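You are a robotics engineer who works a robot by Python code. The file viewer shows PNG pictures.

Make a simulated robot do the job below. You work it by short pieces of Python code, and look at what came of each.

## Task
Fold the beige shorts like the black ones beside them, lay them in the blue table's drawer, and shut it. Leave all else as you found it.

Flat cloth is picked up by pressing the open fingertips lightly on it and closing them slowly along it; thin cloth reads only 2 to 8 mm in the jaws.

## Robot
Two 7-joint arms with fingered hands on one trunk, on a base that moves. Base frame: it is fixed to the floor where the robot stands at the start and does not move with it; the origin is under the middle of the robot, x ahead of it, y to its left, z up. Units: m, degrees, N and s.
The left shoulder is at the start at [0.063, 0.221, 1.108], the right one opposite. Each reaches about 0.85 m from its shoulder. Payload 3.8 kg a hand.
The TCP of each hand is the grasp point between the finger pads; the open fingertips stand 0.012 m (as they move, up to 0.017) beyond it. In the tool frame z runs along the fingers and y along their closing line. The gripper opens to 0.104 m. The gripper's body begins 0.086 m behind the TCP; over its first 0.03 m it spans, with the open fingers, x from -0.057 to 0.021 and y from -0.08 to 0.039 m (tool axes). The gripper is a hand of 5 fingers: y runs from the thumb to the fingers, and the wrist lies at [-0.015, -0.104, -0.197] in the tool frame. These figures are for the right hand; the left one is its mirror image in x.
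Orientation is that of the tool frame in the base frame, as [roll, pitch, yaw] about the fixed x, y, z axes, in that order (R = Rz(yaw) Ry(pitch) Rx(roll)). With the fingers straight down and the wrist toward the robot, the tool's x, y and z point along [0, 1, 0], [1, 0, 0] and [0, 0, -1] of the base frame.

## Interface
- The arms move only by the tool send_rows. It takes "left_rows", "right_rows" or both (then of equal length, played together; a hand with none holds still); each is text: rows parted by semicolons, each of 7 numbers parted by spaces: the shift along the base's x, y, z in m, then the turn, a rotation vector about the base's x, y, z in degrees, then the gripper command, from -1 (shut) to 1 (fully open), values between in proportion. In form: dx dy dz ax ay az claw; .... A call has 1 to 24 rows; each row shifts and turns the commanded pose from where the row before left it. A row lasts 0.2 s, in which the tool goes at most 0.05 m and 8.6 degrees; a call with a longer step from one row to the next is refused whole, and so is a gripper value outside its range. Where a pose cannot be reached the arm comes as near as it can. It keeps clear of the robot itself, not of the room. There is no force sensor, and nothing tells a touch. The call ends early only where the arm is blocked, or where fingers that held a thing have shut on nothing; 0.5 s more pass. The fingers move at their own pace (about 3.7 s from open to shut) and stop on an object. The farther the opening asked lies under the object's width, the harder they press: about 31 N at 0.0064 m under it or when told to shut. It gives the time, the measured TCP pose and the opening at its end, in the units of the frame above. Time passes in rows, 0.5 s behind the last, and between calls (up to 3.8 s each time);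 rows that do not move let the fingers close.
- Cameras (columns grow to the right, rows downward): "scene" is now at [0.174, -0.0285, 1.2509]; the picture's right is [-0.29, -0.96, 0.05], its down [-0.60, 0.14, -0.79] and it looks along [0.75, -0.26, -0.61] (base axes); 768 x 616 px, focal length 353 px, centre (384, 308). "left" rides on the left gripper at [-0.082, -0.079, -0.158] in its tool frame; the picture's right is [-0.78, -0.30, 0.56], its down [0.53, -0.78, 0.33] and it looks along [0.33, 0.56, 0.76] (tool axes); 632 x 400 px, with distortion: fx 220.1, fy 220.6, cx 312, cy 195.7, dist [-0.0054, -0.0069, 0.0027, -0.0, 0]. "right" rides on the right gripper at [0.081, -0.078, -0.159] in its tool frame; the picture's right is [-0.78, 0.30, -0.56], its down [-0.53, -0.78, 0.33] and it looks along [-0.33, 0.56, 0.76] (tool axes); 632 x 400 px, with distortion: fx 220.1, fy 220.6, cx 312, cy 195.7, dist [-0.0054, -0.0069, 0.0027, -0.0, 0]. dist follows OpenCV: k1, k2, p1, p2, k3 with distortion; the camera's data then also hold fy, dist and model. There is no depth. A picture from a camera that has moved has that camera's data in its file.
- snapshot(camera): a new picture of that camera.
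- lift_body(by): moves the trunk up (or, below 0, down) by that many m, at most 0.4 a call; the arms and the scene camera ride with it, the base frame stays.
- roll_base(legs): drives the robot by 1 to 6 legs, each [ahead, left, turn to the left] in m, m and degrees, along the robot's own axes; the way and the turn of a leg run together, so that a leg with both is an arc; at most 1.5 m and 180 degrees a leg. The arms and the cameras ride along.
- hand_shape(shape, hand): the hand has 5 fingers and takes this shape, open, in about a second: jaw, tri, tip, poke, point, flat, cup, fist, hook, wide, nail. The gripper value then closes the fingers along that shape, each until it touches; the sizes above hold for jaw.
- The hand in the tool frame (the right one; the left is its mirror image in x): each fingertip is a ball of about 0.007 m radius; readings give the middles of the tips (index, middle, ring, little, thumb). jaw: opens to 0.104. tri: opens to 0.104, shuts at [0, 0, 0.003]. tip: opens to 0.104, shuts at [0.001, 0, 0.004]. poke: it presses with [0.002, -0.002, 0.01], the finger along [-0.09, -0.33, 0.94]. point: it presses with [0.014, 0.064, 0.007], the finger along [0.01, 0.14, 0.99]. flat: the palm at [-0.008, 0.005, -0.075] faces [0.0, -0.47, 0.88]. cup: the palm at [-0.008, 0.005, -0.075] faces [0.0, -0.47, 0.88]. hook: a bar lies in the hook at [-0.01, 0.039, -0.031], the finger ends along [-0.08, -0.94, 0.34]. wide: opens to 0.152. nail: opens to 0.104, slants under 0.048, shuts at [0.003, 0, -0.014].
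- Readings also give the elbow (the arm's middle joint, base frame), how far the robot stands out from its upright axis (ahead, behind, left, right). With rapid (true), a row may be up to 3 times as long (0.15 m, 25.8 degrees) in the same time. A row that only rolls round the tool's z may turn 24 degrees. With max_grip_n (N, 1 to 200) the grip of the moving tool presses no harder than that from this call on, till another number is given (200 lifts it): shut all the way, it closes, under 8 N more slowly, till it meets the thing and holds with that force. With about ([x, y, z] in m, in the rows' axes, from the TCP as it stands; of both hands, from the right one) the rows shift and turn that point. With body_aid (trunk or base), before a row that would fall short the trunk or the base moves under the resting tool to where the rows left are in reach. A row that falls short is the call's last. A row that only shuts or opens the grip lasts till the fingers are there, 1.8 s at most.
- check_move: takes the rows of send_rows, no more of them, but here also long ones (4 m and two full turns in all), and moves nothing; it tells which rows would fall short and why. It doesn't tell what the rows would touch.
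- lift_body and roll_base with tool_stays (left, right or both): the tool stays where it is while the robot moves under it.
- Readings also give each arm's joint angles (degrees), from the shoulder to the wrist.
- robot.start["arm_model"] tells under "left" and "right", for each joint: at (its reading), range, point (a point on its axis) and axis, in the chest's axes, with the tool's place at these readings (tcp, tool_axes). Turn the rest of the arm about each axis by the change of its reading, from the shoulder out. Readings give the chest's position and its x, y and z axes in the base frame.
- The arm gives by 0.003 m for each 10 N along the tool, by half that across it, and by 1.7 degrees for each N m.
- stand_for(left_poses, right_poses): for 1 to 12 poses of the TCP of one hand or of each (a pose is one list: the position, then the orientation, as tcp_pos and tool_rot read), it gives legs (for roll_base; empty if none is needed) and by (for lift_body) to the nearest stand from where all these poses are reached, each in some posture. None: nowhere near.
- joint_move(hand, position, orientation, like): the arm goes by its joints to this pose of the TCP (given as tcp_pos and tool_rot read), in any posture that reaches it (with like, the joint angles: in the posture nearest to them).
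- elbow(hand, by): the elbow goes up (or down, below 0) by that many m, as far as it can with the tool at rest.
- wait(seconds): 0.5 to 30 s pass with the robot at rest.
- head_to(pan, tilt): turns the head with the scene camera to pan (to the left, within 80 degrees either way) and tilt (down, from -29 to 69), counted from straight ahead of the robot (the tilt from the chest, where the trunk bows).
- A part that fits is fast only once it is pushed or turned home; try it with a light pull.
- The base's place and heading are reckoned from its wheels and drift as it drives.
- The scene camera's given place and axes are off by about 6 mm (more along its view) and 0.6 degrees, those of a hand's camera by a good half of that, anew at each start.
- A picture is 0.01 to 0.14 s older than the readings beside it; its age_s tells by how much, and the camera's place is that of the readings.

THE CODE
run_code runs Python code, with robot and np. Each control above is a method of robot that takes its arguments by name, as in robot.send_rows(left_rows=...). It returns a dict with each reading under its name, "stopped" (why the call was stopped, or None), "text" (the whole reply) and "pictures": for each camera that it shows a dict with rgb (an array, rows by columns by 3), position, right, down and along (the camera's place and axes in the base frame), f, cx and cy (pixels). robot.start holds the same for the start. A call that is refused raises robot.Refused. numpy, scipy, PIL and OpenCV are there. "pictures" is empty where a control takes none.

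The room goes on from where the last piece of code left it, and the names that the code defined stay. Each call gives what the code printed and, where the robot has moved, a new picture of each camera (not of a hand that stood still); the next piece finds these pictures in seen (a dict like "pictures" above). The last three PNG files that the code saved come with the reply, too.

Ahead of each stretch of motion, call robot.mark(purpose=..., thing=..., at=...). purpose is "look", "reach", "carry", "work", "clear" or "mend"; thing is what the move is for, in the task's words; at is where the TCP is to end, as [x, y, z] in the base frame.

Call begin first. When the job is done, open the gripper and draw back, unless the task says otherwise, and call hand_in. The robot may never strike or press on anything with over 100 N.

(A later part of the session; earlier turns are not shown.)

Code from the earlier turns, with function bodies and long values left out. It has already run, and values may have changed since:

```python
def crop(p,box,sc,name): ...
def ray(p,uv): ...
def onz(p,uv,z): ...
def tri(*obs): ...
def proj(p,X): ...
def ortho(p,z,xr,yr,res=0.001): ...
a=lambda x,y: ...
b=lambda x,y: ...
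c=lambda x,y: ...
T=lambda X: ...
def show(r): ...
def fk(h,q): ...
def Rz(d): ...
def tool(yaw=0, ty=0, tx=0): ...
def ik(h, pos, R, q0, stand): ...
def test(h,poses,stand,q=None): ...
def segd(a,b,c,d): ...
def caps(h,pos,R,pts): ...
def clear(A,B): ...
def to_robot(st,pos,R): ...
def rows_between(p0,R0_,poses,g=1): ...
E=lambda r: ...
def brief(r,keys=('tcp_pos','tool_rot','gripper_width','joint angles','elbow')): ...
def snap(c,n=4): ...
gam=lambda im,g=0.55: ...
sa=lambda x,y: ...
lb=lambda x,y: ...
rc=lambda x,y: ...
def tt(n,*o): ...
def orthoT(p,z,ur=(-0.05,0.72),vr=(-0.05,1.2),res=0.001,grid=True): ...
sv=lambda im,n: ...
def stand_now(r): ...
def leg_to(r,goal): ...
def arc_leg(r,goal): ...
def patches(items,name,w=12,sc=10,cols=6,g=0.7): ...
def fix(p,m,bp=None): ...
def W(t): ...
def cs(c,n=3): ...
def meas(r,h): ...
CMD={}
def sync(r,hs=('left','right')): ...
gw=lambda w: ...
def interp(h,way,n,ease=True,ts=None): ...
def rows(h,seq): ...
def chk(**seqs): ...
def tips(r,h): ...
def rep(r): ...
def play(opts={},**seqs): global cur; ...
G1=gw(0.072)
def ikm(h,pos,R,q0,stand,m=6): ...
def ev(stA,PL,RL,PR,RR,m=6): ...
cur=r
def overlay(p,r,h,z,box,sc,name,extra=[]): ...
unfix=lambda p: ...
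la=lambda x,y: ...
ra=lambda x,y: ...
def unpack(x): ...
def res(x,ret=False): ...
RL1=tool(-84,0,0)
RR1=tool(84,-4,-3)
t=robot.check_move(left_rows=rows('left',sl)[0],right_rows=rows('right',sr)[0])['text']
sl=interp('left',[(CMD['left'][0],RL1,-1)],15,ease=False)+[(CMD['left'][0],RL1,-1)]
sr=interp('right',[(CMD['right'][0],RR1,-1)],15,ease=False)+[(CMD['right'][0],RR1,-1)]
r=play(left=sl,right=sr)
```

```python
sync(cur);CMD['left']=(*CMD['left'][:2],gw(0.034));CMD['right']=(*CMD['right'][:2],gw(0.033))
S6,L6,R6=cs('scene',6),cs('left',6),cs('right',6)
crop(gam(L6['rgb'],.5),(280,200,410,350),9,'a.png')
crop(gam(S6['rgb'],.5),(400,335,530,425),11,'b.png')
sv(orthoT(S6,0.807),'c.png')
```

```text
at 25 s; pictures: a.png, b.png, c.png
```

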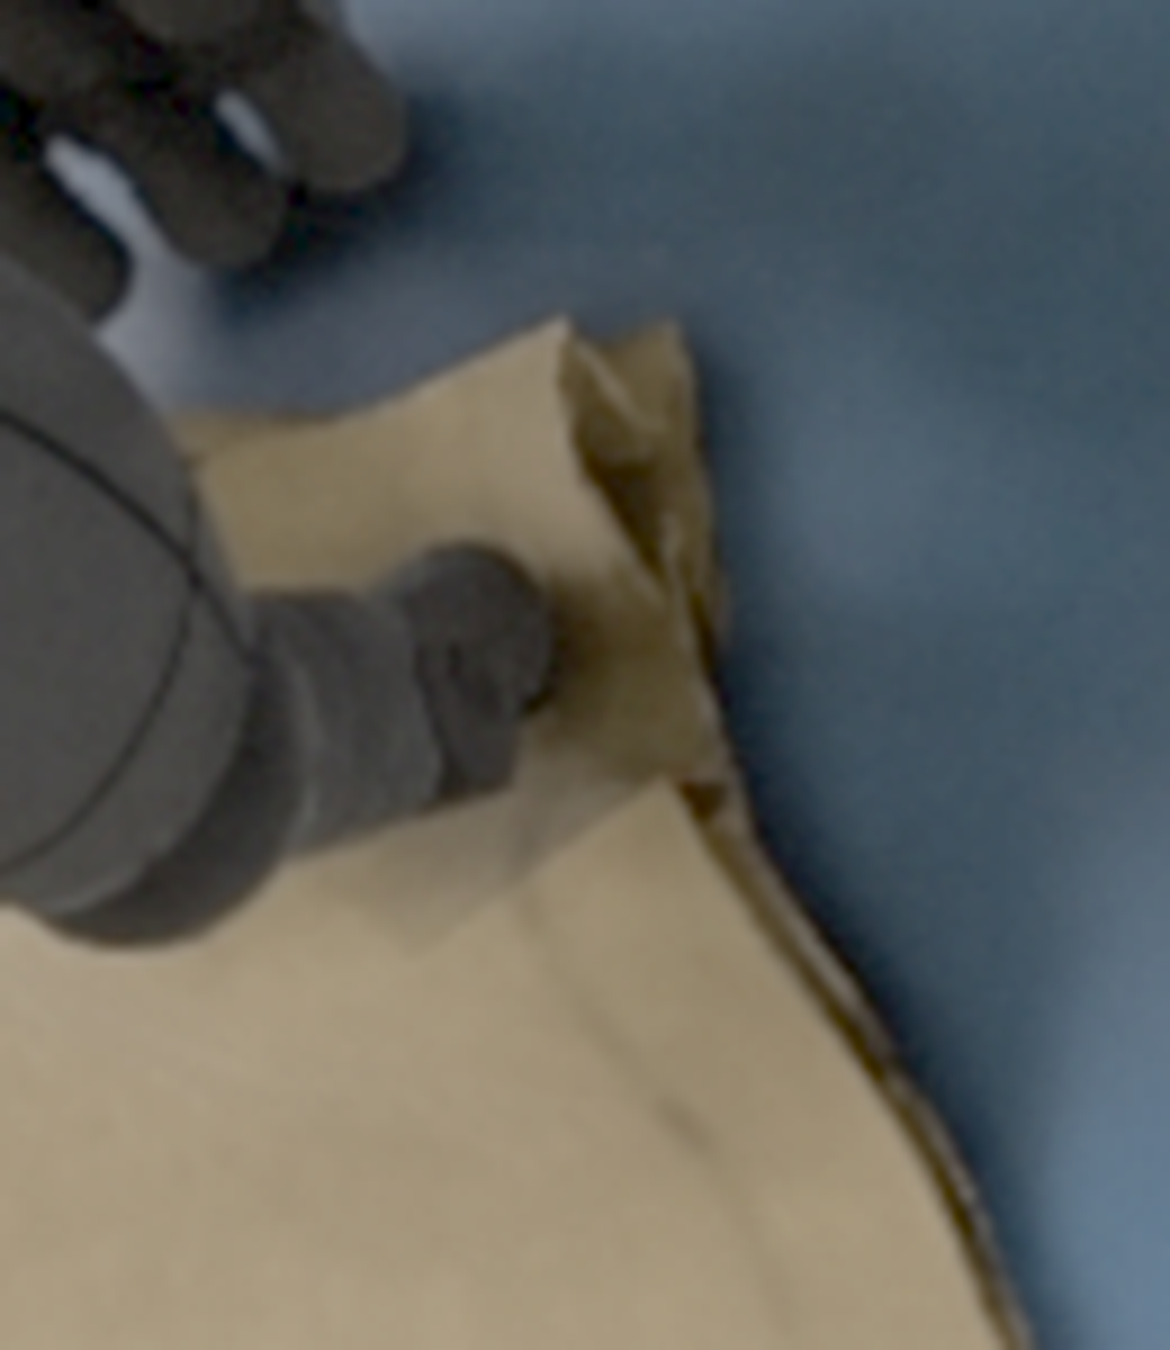

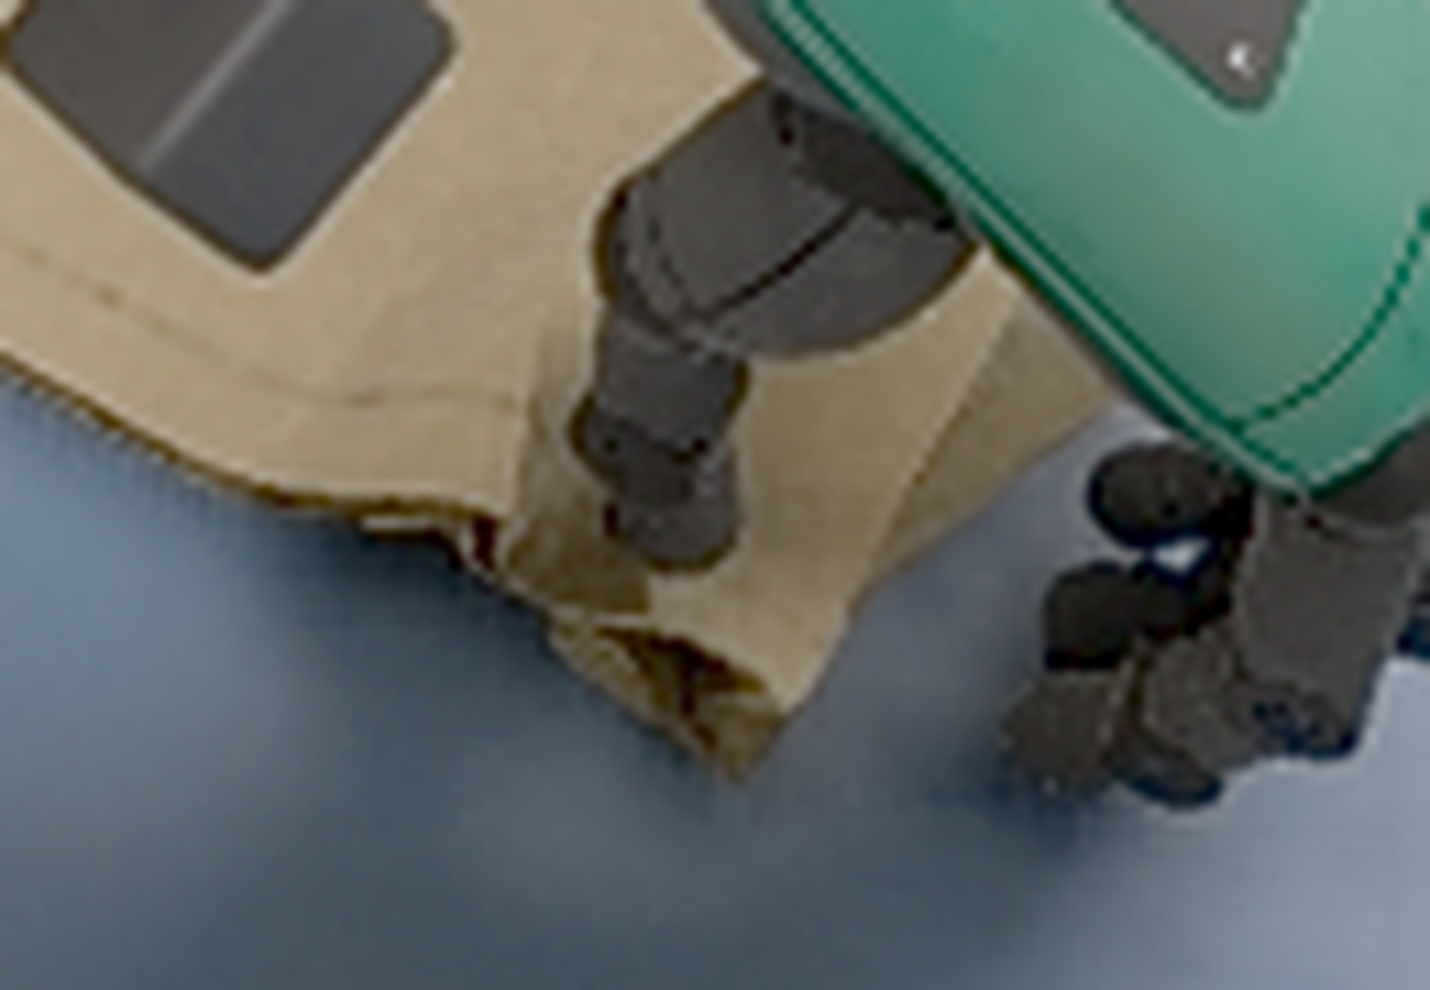

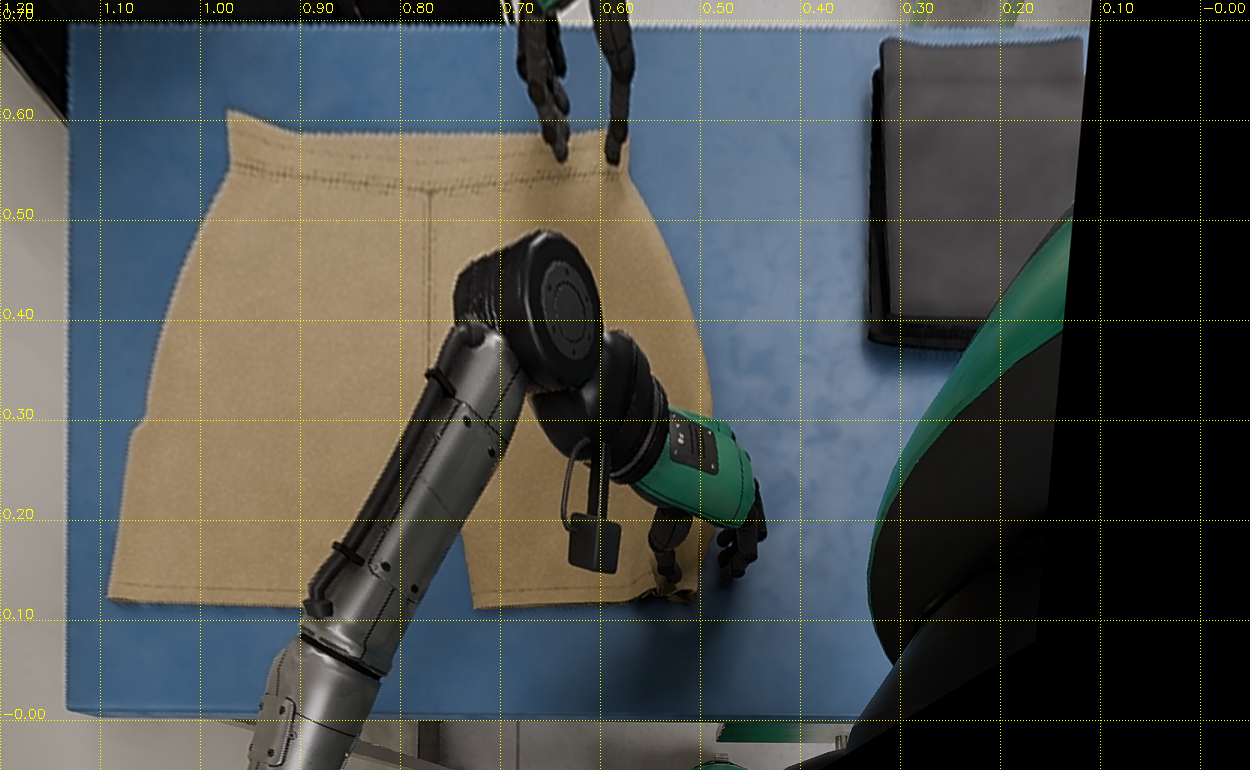

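```python
sl=interp('left',[(CMD['left'][0],CMD['left'][1],-1)],8,ease=False)+[(CMD['left'][0],CMD['left'][1],-1)]
sr=interp('right',[(CMD['right'][0],CMD['right'][1],-1)],8,ease=False)+[(CMD['right'][0],CMD['right'][1],-1)]
r=play(left=sl,right=sr)
for h in('left','right'): print(r[h+'_fingertips']);print(tips(r,h)[:,2])
def views(sbox=(400,130,600,440)):
    global Sx,Lx,Rx
    Sx,Lx,Rx=cs('scene'),cs('left'),cs('right')
    crop(gam(Lx['rgb'],.6),(240,160,420,340),5,'a.png');crop(gam(Rx['rgb'],.6),(220,160,400,340),5,'b.png')
    crop(gam(Sx['rgb'],.7),sbox,min(4,1300/max(sbox[2]-sbox[0],sbox[3]-sbox[1])),'c.png')
views()
```

```text
t 28.7 stopped None stand [-0.232  0.428 56.2  ] chest z 1.1159
left [0.1458 0.4985 0.8158] err mm [ 0.3  0.7 -1.1] rot [-0.1 -0.   0.1] w 0.0054 elbow [-0.146  0.749  1.014] [79.8, -16.5, -87.0, 71.2, 99.0, -70.4, -57.8]
right [0.5587 0.6119 0.813 ] err mm [ 0.5  0.1 -1. ] rot [ 0.   0.1 -0. ] w 0.0 elbow [0.28  0.346 1.121] [-67.0, 118.8, 40.5, 48.5, 163.8, -44.2, -76.3]
[[-0.005, 0.012, 0.0034], [0.0119, 0.0086, 0.0023], [0.0264, 0.0053, -0.0002], [0.0426, 0.0072, -0.0118], [-0.0001, 0.0001, -0.0011]]
[0.8124 0.8135 0.8159 0.8275 0.8169]
[[0.0067, 0.0049, 0.0053], [-0.0108, 0.0009, 0.0041], [-0.0273, -0.001, 0.0], [-0.0414, 0.0027, -0.0117], [-0.0001, -0.003, 0.0038]]
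[0.8076 0.8097 0.8147 0.8275 0.8091]
at 29 s; pictures: scene, right, left, a.png, b.png, c.png
```

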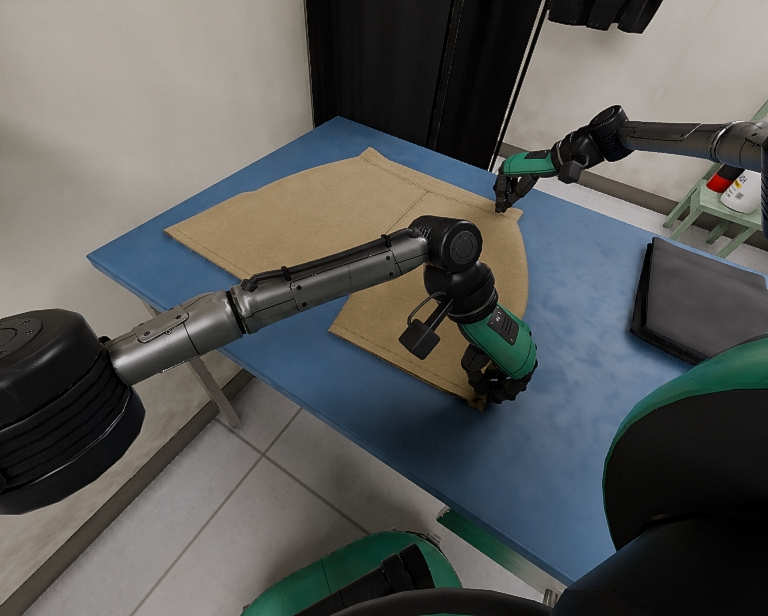

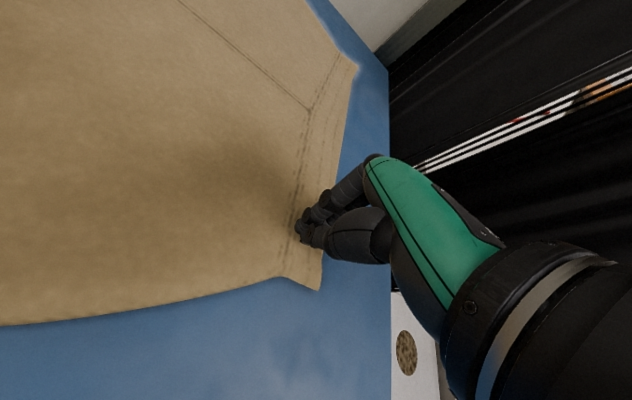

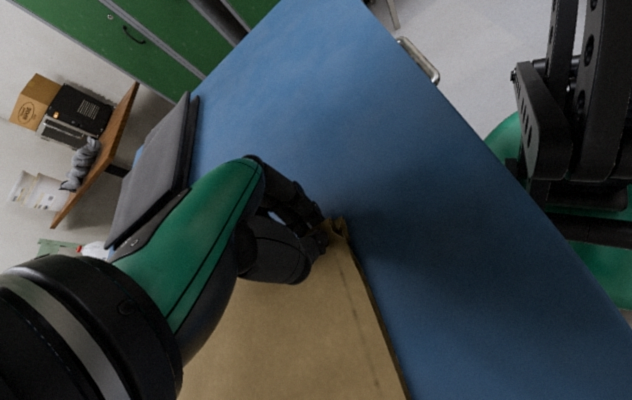

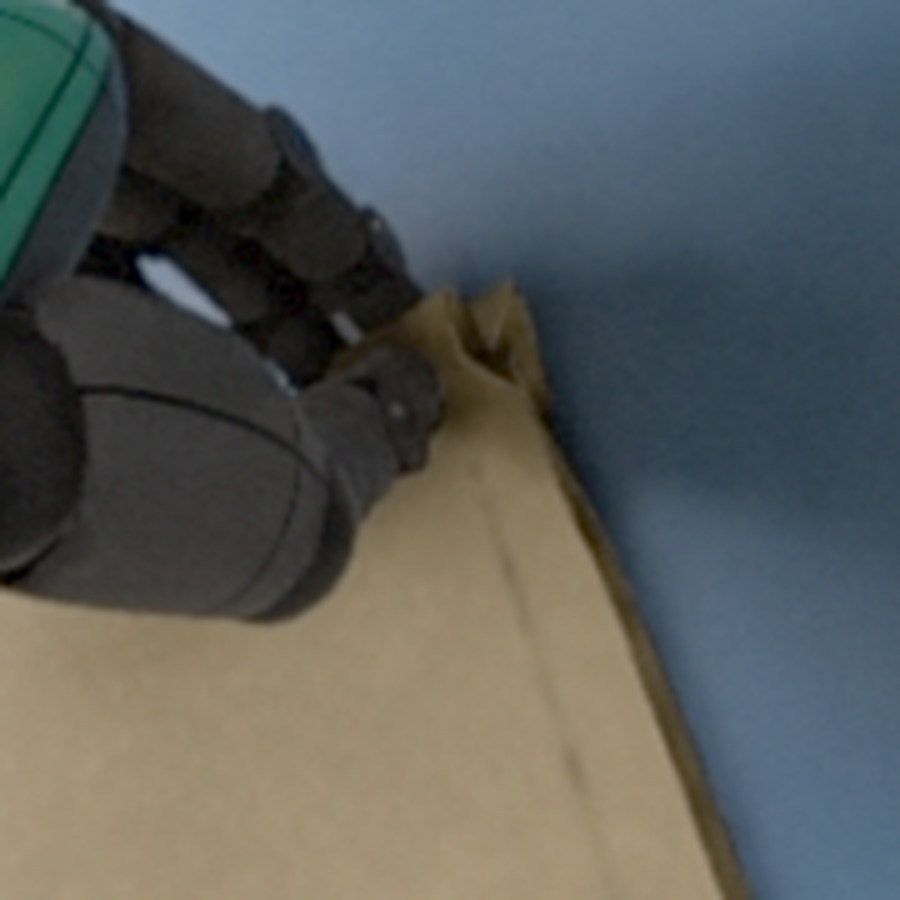

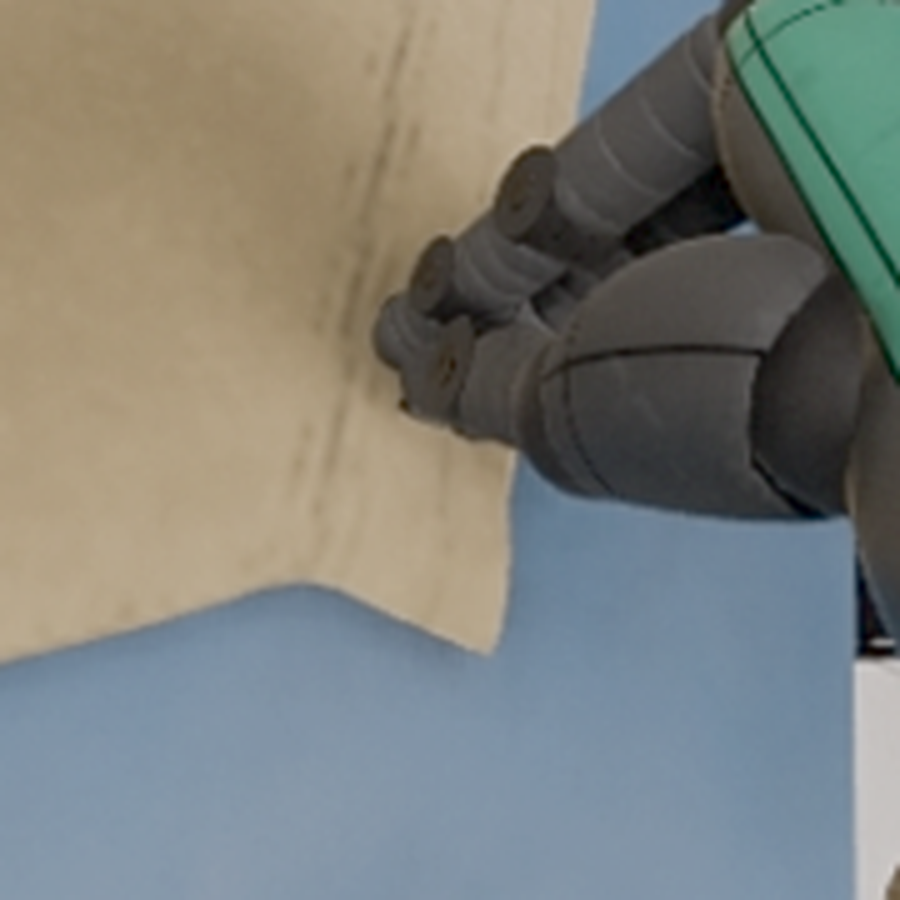

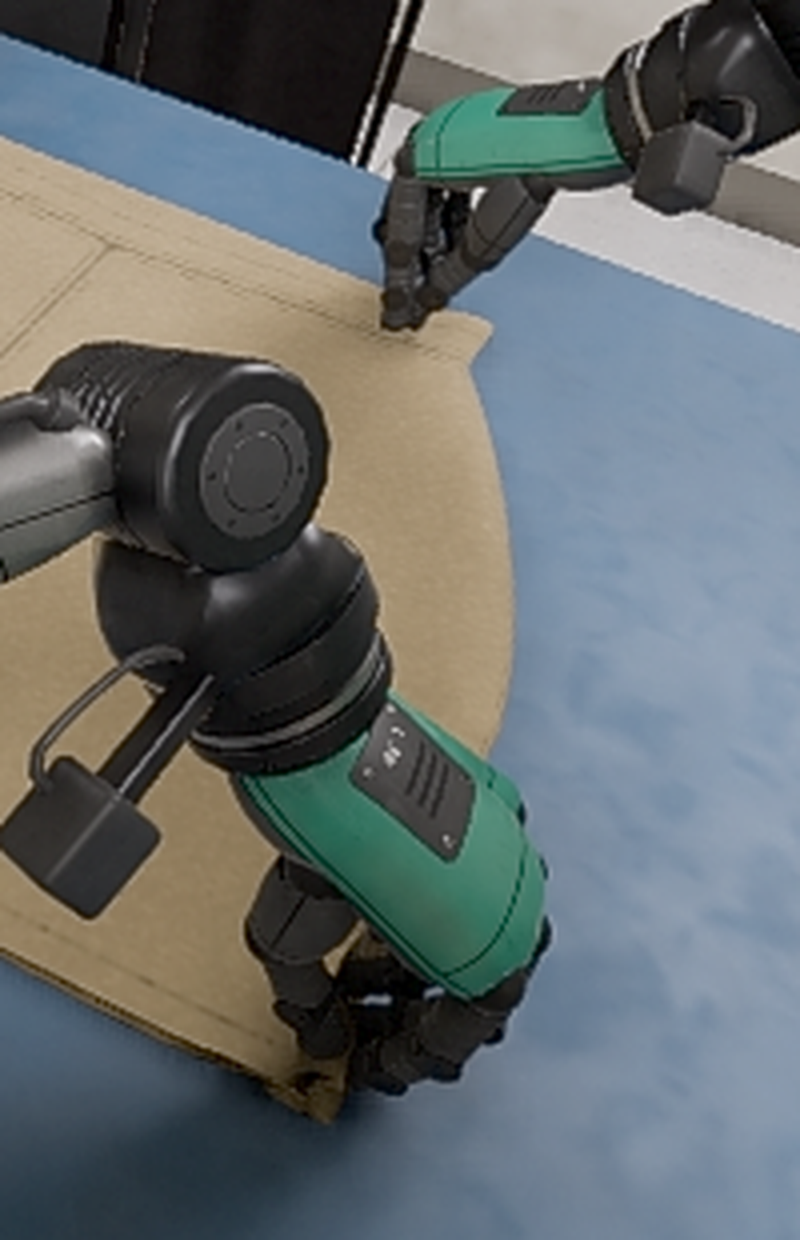

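```python
rb=lambda x,y:(220+x/5-.5,160+y/5-.5)
for z in (0.807,0.813):
    print(z,[T(onz(Rx,rb(*q),z)) for q in((490,655),(305,583),(578,120))])
sc_=lambda x,y:(400+x/4-.5,130+y/4-.5)
tt('corner',(Rx,rb(490,655)),(Sx,sc_(493,325)))
tt('notch',(Rx,rb(305,583)),(Sx,sc_(469,368)))
tt('junc',(Rx,(309.5,111)),(Sx,sc_(111,248)))
tt('tip',(Rx,rb(400,335)),(Sx,sc_(395,316)))
print(tips(cur,'right'))
for yw,ty in((84,-4),(90,-8),(90,-12),(95,-12)):
    print(yw,ty);chk(right=interp('right',[([0.565,0.595,0.83],tool(yw,ty,-2),0.6),([0.565,0.595,0.806],tool(yw,ty,-2),0.6)],4))
```

```text
0.807 [array([0.5828, 0.5705, 0.807 ]), array([0.544 , 0.5708, 0.807 ]), array([0.584 , 0.6883, 0.807 ])]
0.813 [array([0.578, 0.569, 0.813]), array([0.5406, 0.5693, 0.813 ]), array([0.5791, 0.6823, 0.813 ])]
corner [0.5786 0.5711 0.8135] [0.0022, 0.0022]
notch [0.5437 0.5718 0.8081] [0.0012, 0.0012]
junc [0.5276 0.7703 0.805 ] [0.0008, 0.0008]
tip [0.5467 0.6154 0.8163] [0.0031, 0.0031]
[[0.5529 0.6178 0.8076]
 [0.5698 0.6119 0.8097]
 [0.5857 0.6081 0.8147]
 [0.5992 0.6097 0.8275]
 [0.5587 0.6091 0.8091]]
84 -4
right 4 max step 0.015 0.7
right hand would fall short: row 4 (row 4: joint 1, 5 at its end (1 is at the shoulder); short by 0.006 m and 0.0 degrees; another posture of the arm reaches the last pose; with body_aid the robot looks for a place from which the rows are in reach)
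right fingertips at the last pose, as now bent (base frame): [[1.294, -0.09, 0.8], [1.308, -0.101, 0.802], [1.325, -0.109, 0.807], [1.338, -0.111, 0.82], [1.3, -0.097, 0.802]]
90 -8
right 4 max step 0.018 3.4
right hand would fall short: row 4 (row 4: joint 1, 5 at its end (1 is at the shoulder); short by 0.005 m and 0.0 degrees; another posture of the arm reaches the last pose; with body_aid the robot looks for a place from which the rows are in reach)
right fingertips at the last pose, as now bent (base frame): [[1.294, -0.091, 0.799], [1.308, -0.1, 0.803], [1.326, -0.106, 0.809], [1.338, -0.107, 0.823], [1.3, -0.097, 0.802]]
90 -12
right 4 max step 0.021 4.2
every row is in reach
right fingertips at the last pose, as now bent (base frame): [[1.294, -0.091, 0.799], [1.309, -0.1, 0.803], [1.325, -0.106, 0.811], [1.337, -0.106, 0.826], [1.3, -0.097, 0.802]]
95 -12
right 4 max step 0.023 5.3
every row is in reach
right fingertips at the last pose, as now bent (base frame): [[1.293, -0.091, 0.799], [1.309, -0.099, 0.803], [1.326, -0.103, 0.811], [1.338, -0.103, 0.826], [1.3, -0.097, 0.802]]
at 29 s; pictures: scene
```

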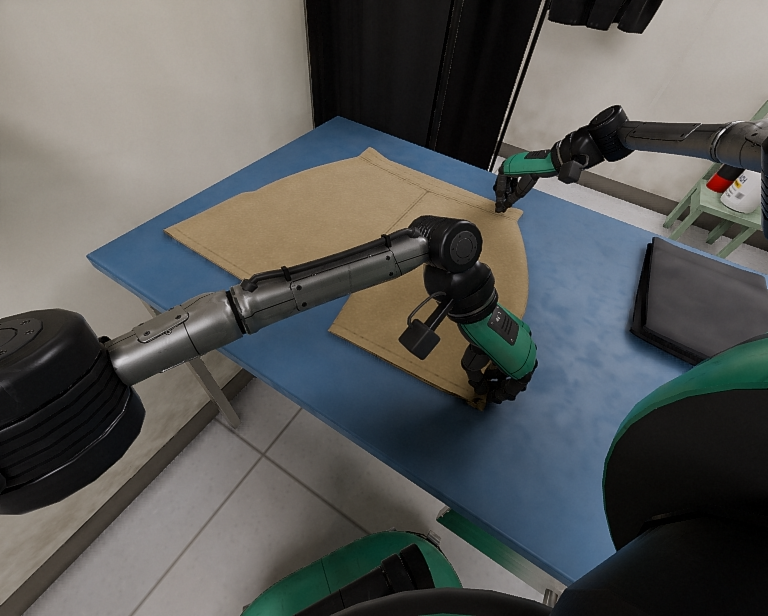

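```python
G2=gw(0.075);RR2=tool(88,-11,-3.5)
sr=interp('right',[([0.559,0.607,0.828],tool(86,-8,-3),-0.75),([0.561,0.592,0.83],RR2,G2-0.1),([0.561,0.590,0.822],RR2,G2),([0.561,0.590,0.811],RR2,G2)],16,ease=False,ts=[0.125,0.75,0.875,1])
chk(right=sr)
robot.mark(purpose="mend",thing="beige shorts",at=W([0.561,0.59,0.811]).round(3).tolist())
r=play(right=sr);print(r['right_fingertips']);print(tips(r,'right'))
views()
```

```text
right 16 max step 0.009 2.3
every row is in reach
right fingertips at the last pose, as now bent (base frame): [[1.289, -0.094, 0.804], [1.303, -0.104, 0.808], [1.32, -0.11, 0.815], [1.332, -0.112, 0.83], [1.295, -0.1, 0.807]]
t 32.5 stopped None stand [-0.232  0.428 56.2  ] chest z 1.1159
left [0.1453 0.4985 0.8158] err mm [-0.1  0.7 -1.1] rot [-0.1 -0.   0. ] w 0.0054 elbow [-0.146  0.749  1.014] [79.8, -16.5, -87.1, 71.2, 99.0, -70.4, -57.8]
right [0.5616 0.5897 0.8116] err mm [ 0.6 -0.3  0.6] rot [ 0.   0.3 -0.1] w 0.0755 elbow [0.277 0.314 1.125] [-62.5, 112.5, 39.7, 56.6, 158.1, -39.0, -82.2]
[[0.0065, 0.0444, 0.0038], [-0.0114, 0.0445, 0.0038], [-0.0277, 0.0449, 0.0015], [-0.0428, 0.0459, -0.0137], [0.0, -0.0458, 0.0036]]
[[0.5571 0.6345 0.8093]
 [0.5746 0.634  0.8127]
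 [0.5902 0.6336 0.818 ]
 [0.6022 0.6333 0.8357]
 [0.5611 0.5442 0.8053]]
at 32 s; pictures: scene, right, a.png, b.png, c.png
```

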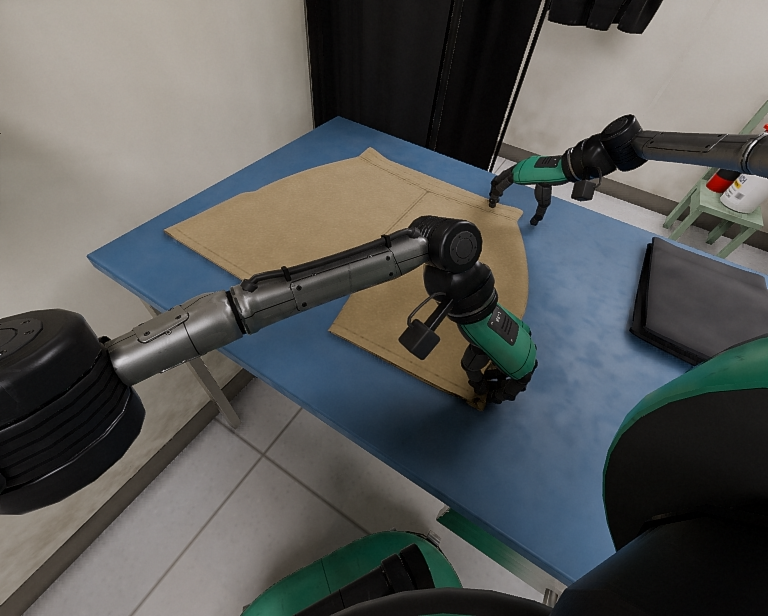

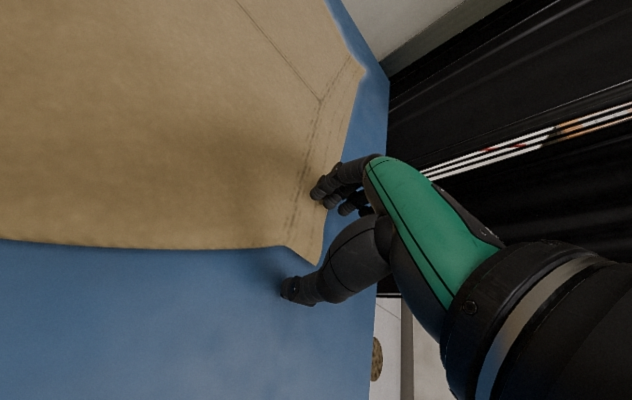

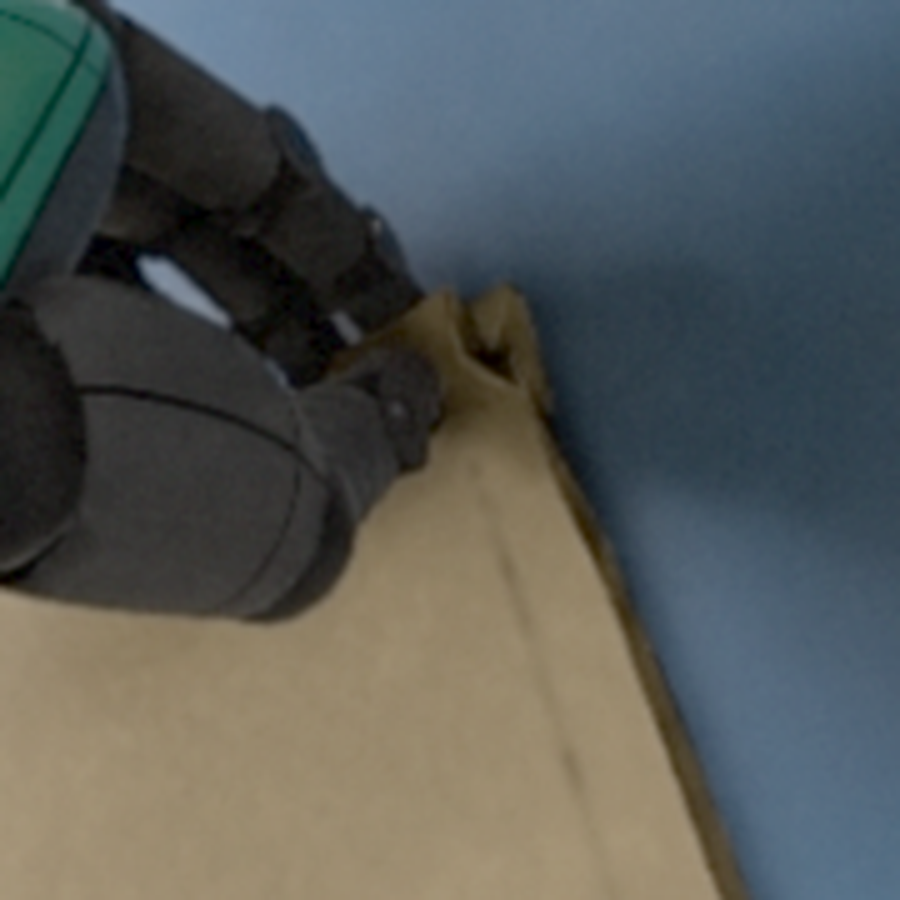

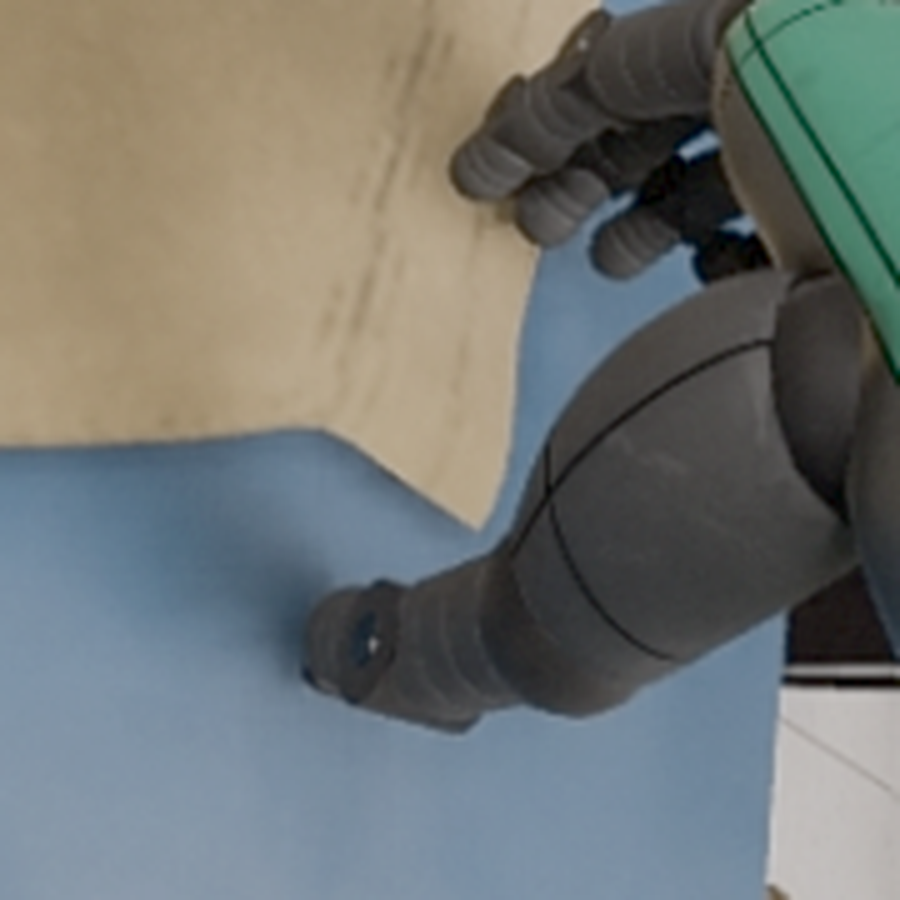

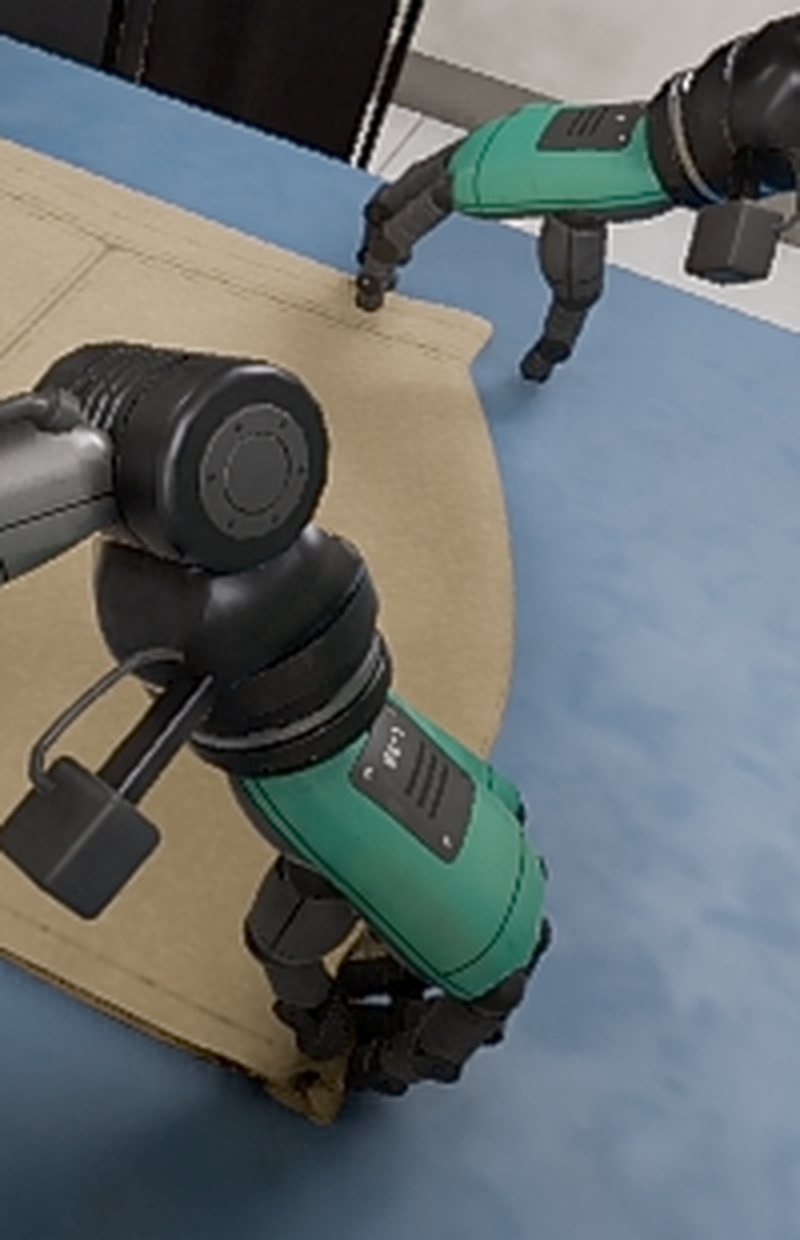

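```python
robot.mark(purpose="mend",thing="beige shorts",at=W([0.561,0.59,0.809]).round(3).tolist())
r=play(right=[(np.array([0.562,0.590,0.809]),RR2,G2)]);print(tips(r,'right')[:,2])
sr=interp('right',[([0.563,0.590,0.8095],tool(88,-11,-6),gw(0.03))],10,ease=False)
r=play(right=sr);print(r['right_fingertips']);print(tips(r,'right'))
views()
```

```text
t 33.1 stopped None stand [-0.232  0.428 56.2  ] chest z 1.116
left [0.1452 0.4984 0.8157] err mm [-0.3  0.6 -1.2] rot [-0.1 -0.   0. ] w 0.0054 elbow [-0.146  0.749  1.014] [79.8, -16.5, -87.1, 71.2, 99.0, -70.4, -57.8]
right [0.5622 0.5902 0.8112] err mm [0.2 0.2 2.2] rot [-0.2  0.3 -0.1] w 0.0749 elbow [0.278 0.316 1.124] [-62.8, 112.9, 39.7, 56.2, 158.1, -39.1, -82.1]
[0.8088 0.8121 0.8174 0.8352 0.8051]
t 35.6 stopped None stand [-0.232  0.428 56.2  ] chest z 1.116
left [0.1451 0.4985 0.8157] err mm [-0.3  0.7 -1.2] rot [-0.1 -0.   0. ] w 0.0053 elbow [-0.146  0.749  1.014] [79.8, -16.5, -87.1, 71.2, 99.0, -70.4, -57.8]
right [0.5628 0.591  0.8115] err mm [-0.2  1.   2. ] rot [ 0.2 -0.  -0.3] w 0.029 elbow [0.276 0.309 1.119] [-64.8, 111.2, 42.6, 56.4, 161.0, -38.7, -86.1]
[[0.0067, 0.0206, 0.0042], [-0.0115, 0.0219, 0.004], [-0.0279, 0.0224, 0.0008], [-0.0429, 0.0238, -0.0123], [-0.0001, -0.0173, 0.0006]]
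[[0.5575 0.6122 0.8083]
 [0.5753 0.6127 0.8121]
 [0.5908 0.6123 0.8184]
 [0.603  0.6117 0.8342]
 [0.5627 0.5739 0.8091]]
at 36 s; pictures: scene, right, a.png, b.png, c.png
```

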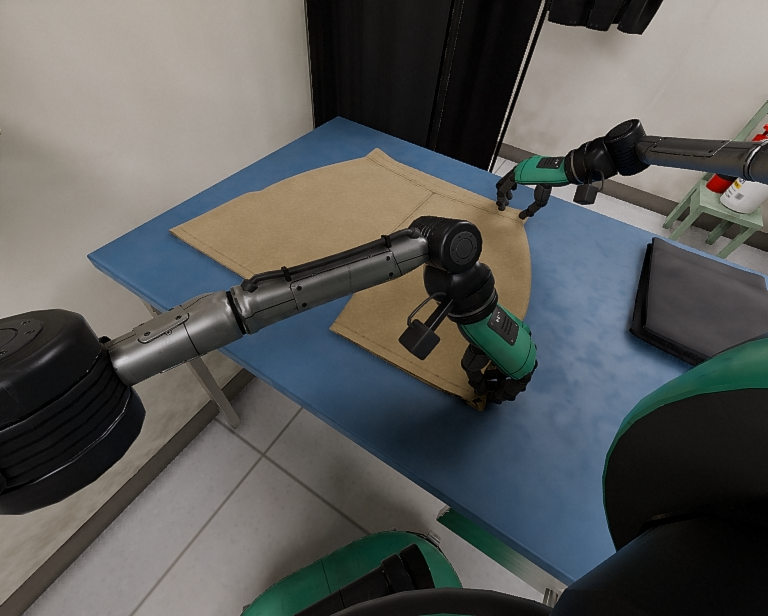

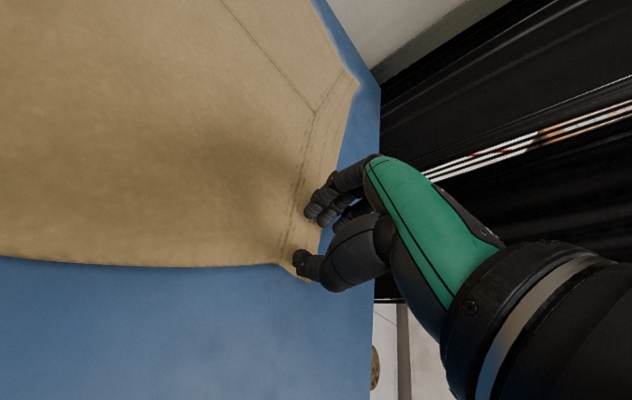

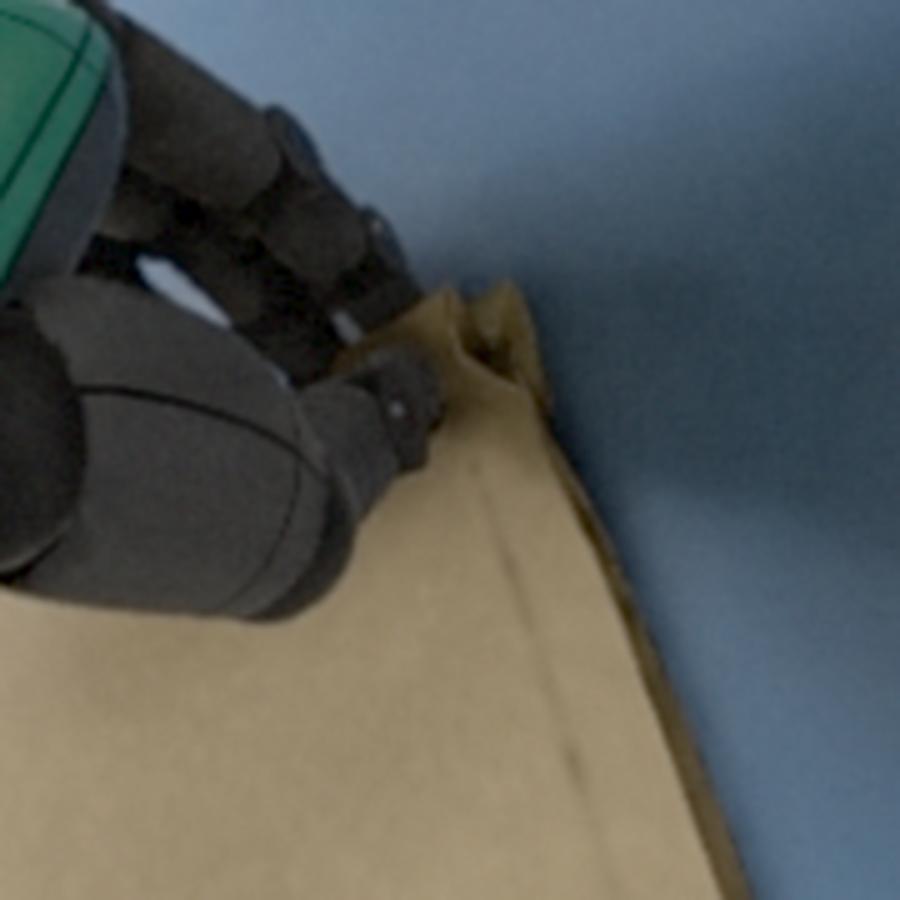

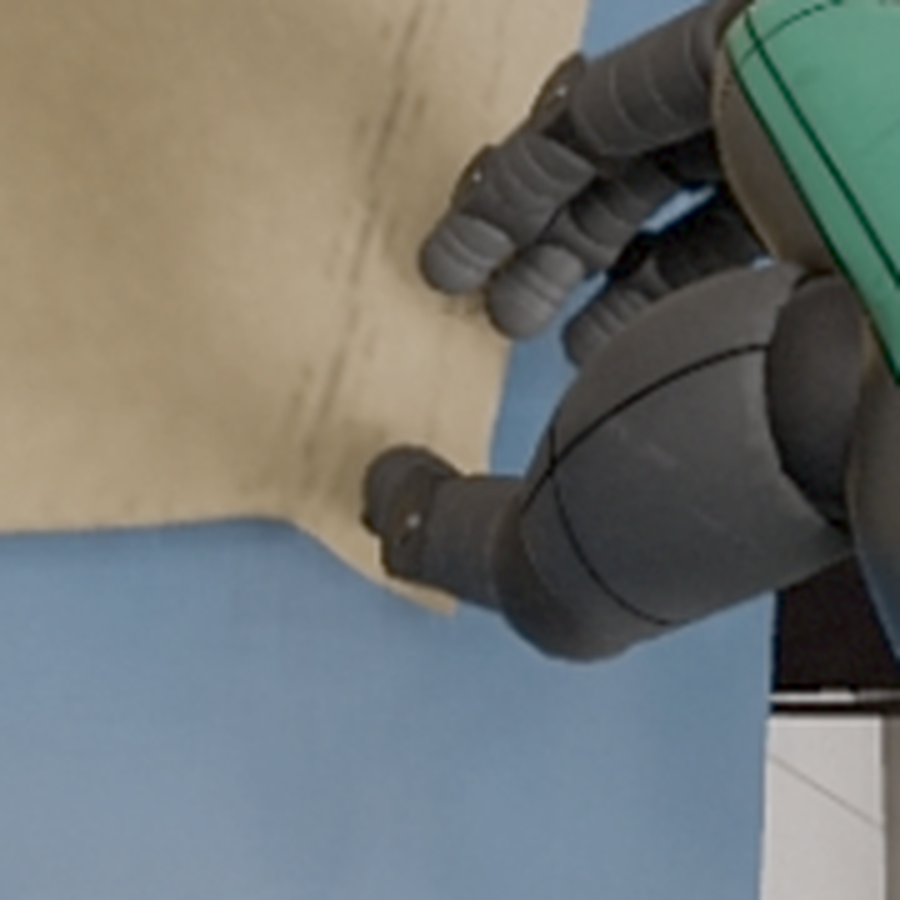

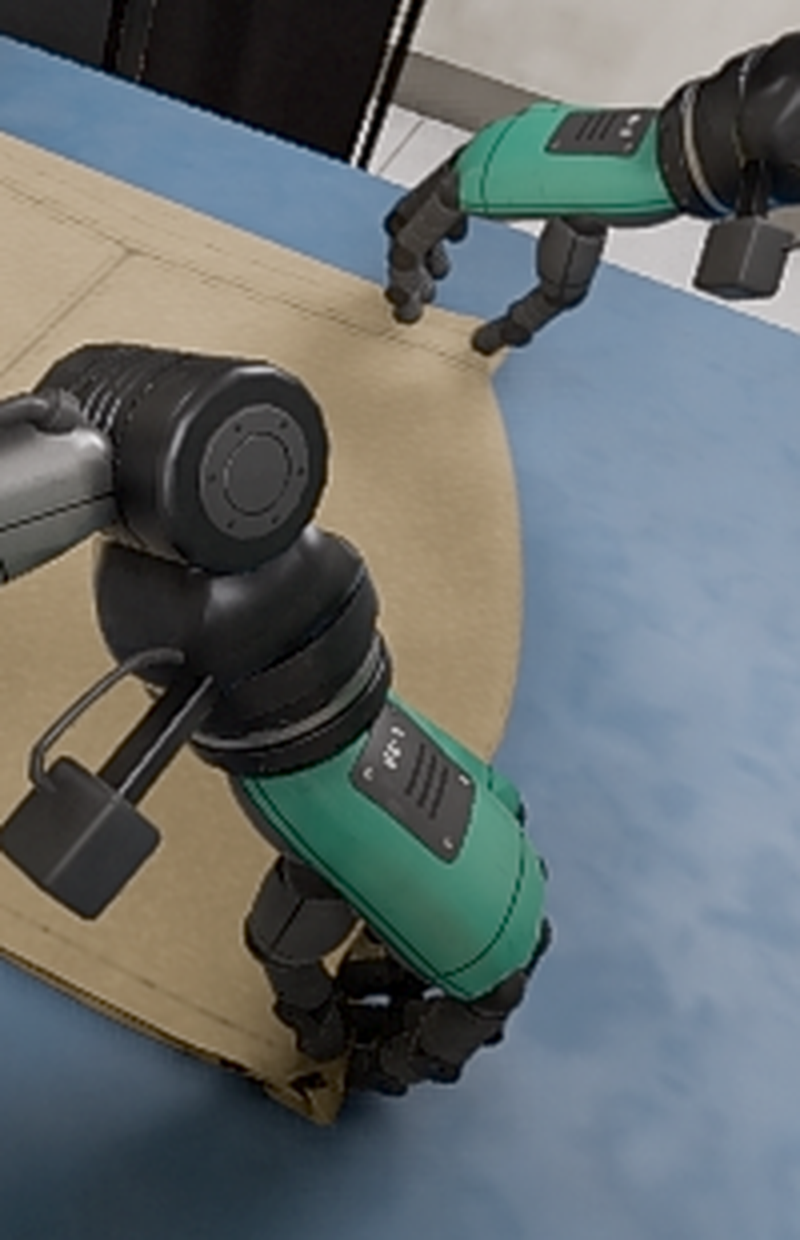

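```python
sr=interp('right',[([0.563,0.590,0.8065],tool(88,-10,-4),gw(0.028)),([0.563,0.590,0.8065],tool(88,-10,-4),-1)],12,ease=False,ts=[1/6,1])
chk(right=sr)
r=play(right=sr);print(r['right_fingertips']);print(tips(r,'right'))
views()
```

```text
right 12 max step 0.002 1.1
every row is in reach
right fingertips at the last pose, as now bent (base frame): [[1.297, -0.079, 0.803], [1.313, -0.084, 0.806], [1.329, -0.088, 0.812], [1.341, -0.091, 0.827], [1.291, -0.123, 0.802]]
t 39.6 stopped None stand [-0.232  0.428 56.2  ] chest z 1.1159
left [0.1449 0.4982 0.8158] err mm [-0.5  0.4 -1.1] rot [-0.1 -0.   0. ] w 0.0051 elbow [-0.146  0.749  1.014] [79.8, -16.5, -87.1, 71.3, 99.0, -70.4, -57.8]
right [0.5632 0.5908 0.8103] err mm [0.2 0.8 3.8] rot [ 0.3 -0.  -0. ] w 0.001 elbow [0.278 0.319 1.12 ] [-65.0, 113.1, 41.6, 54.4, 160.4, -40.4, -84.0]
[[0.0072, 0.0058, 0.0033], [-0.0104, 0.0059, 0.0032], [-0.028, 0.0031, -0.0001], [-0.0431, 0.0061, -0.0127], [-0.0008, 0.0027, -0.0011]]
[[0.5568 0.5971 0.8062]
 [0.5741 0.5965 0.8094]
 [0.5908 0.5929 0.8155]
 [0.6035 0.5944 0.8307]
 [0.5639 0.5934 0.8117]]
at 40 s; pictures: scene, right, a.png, b.png, c.png
```

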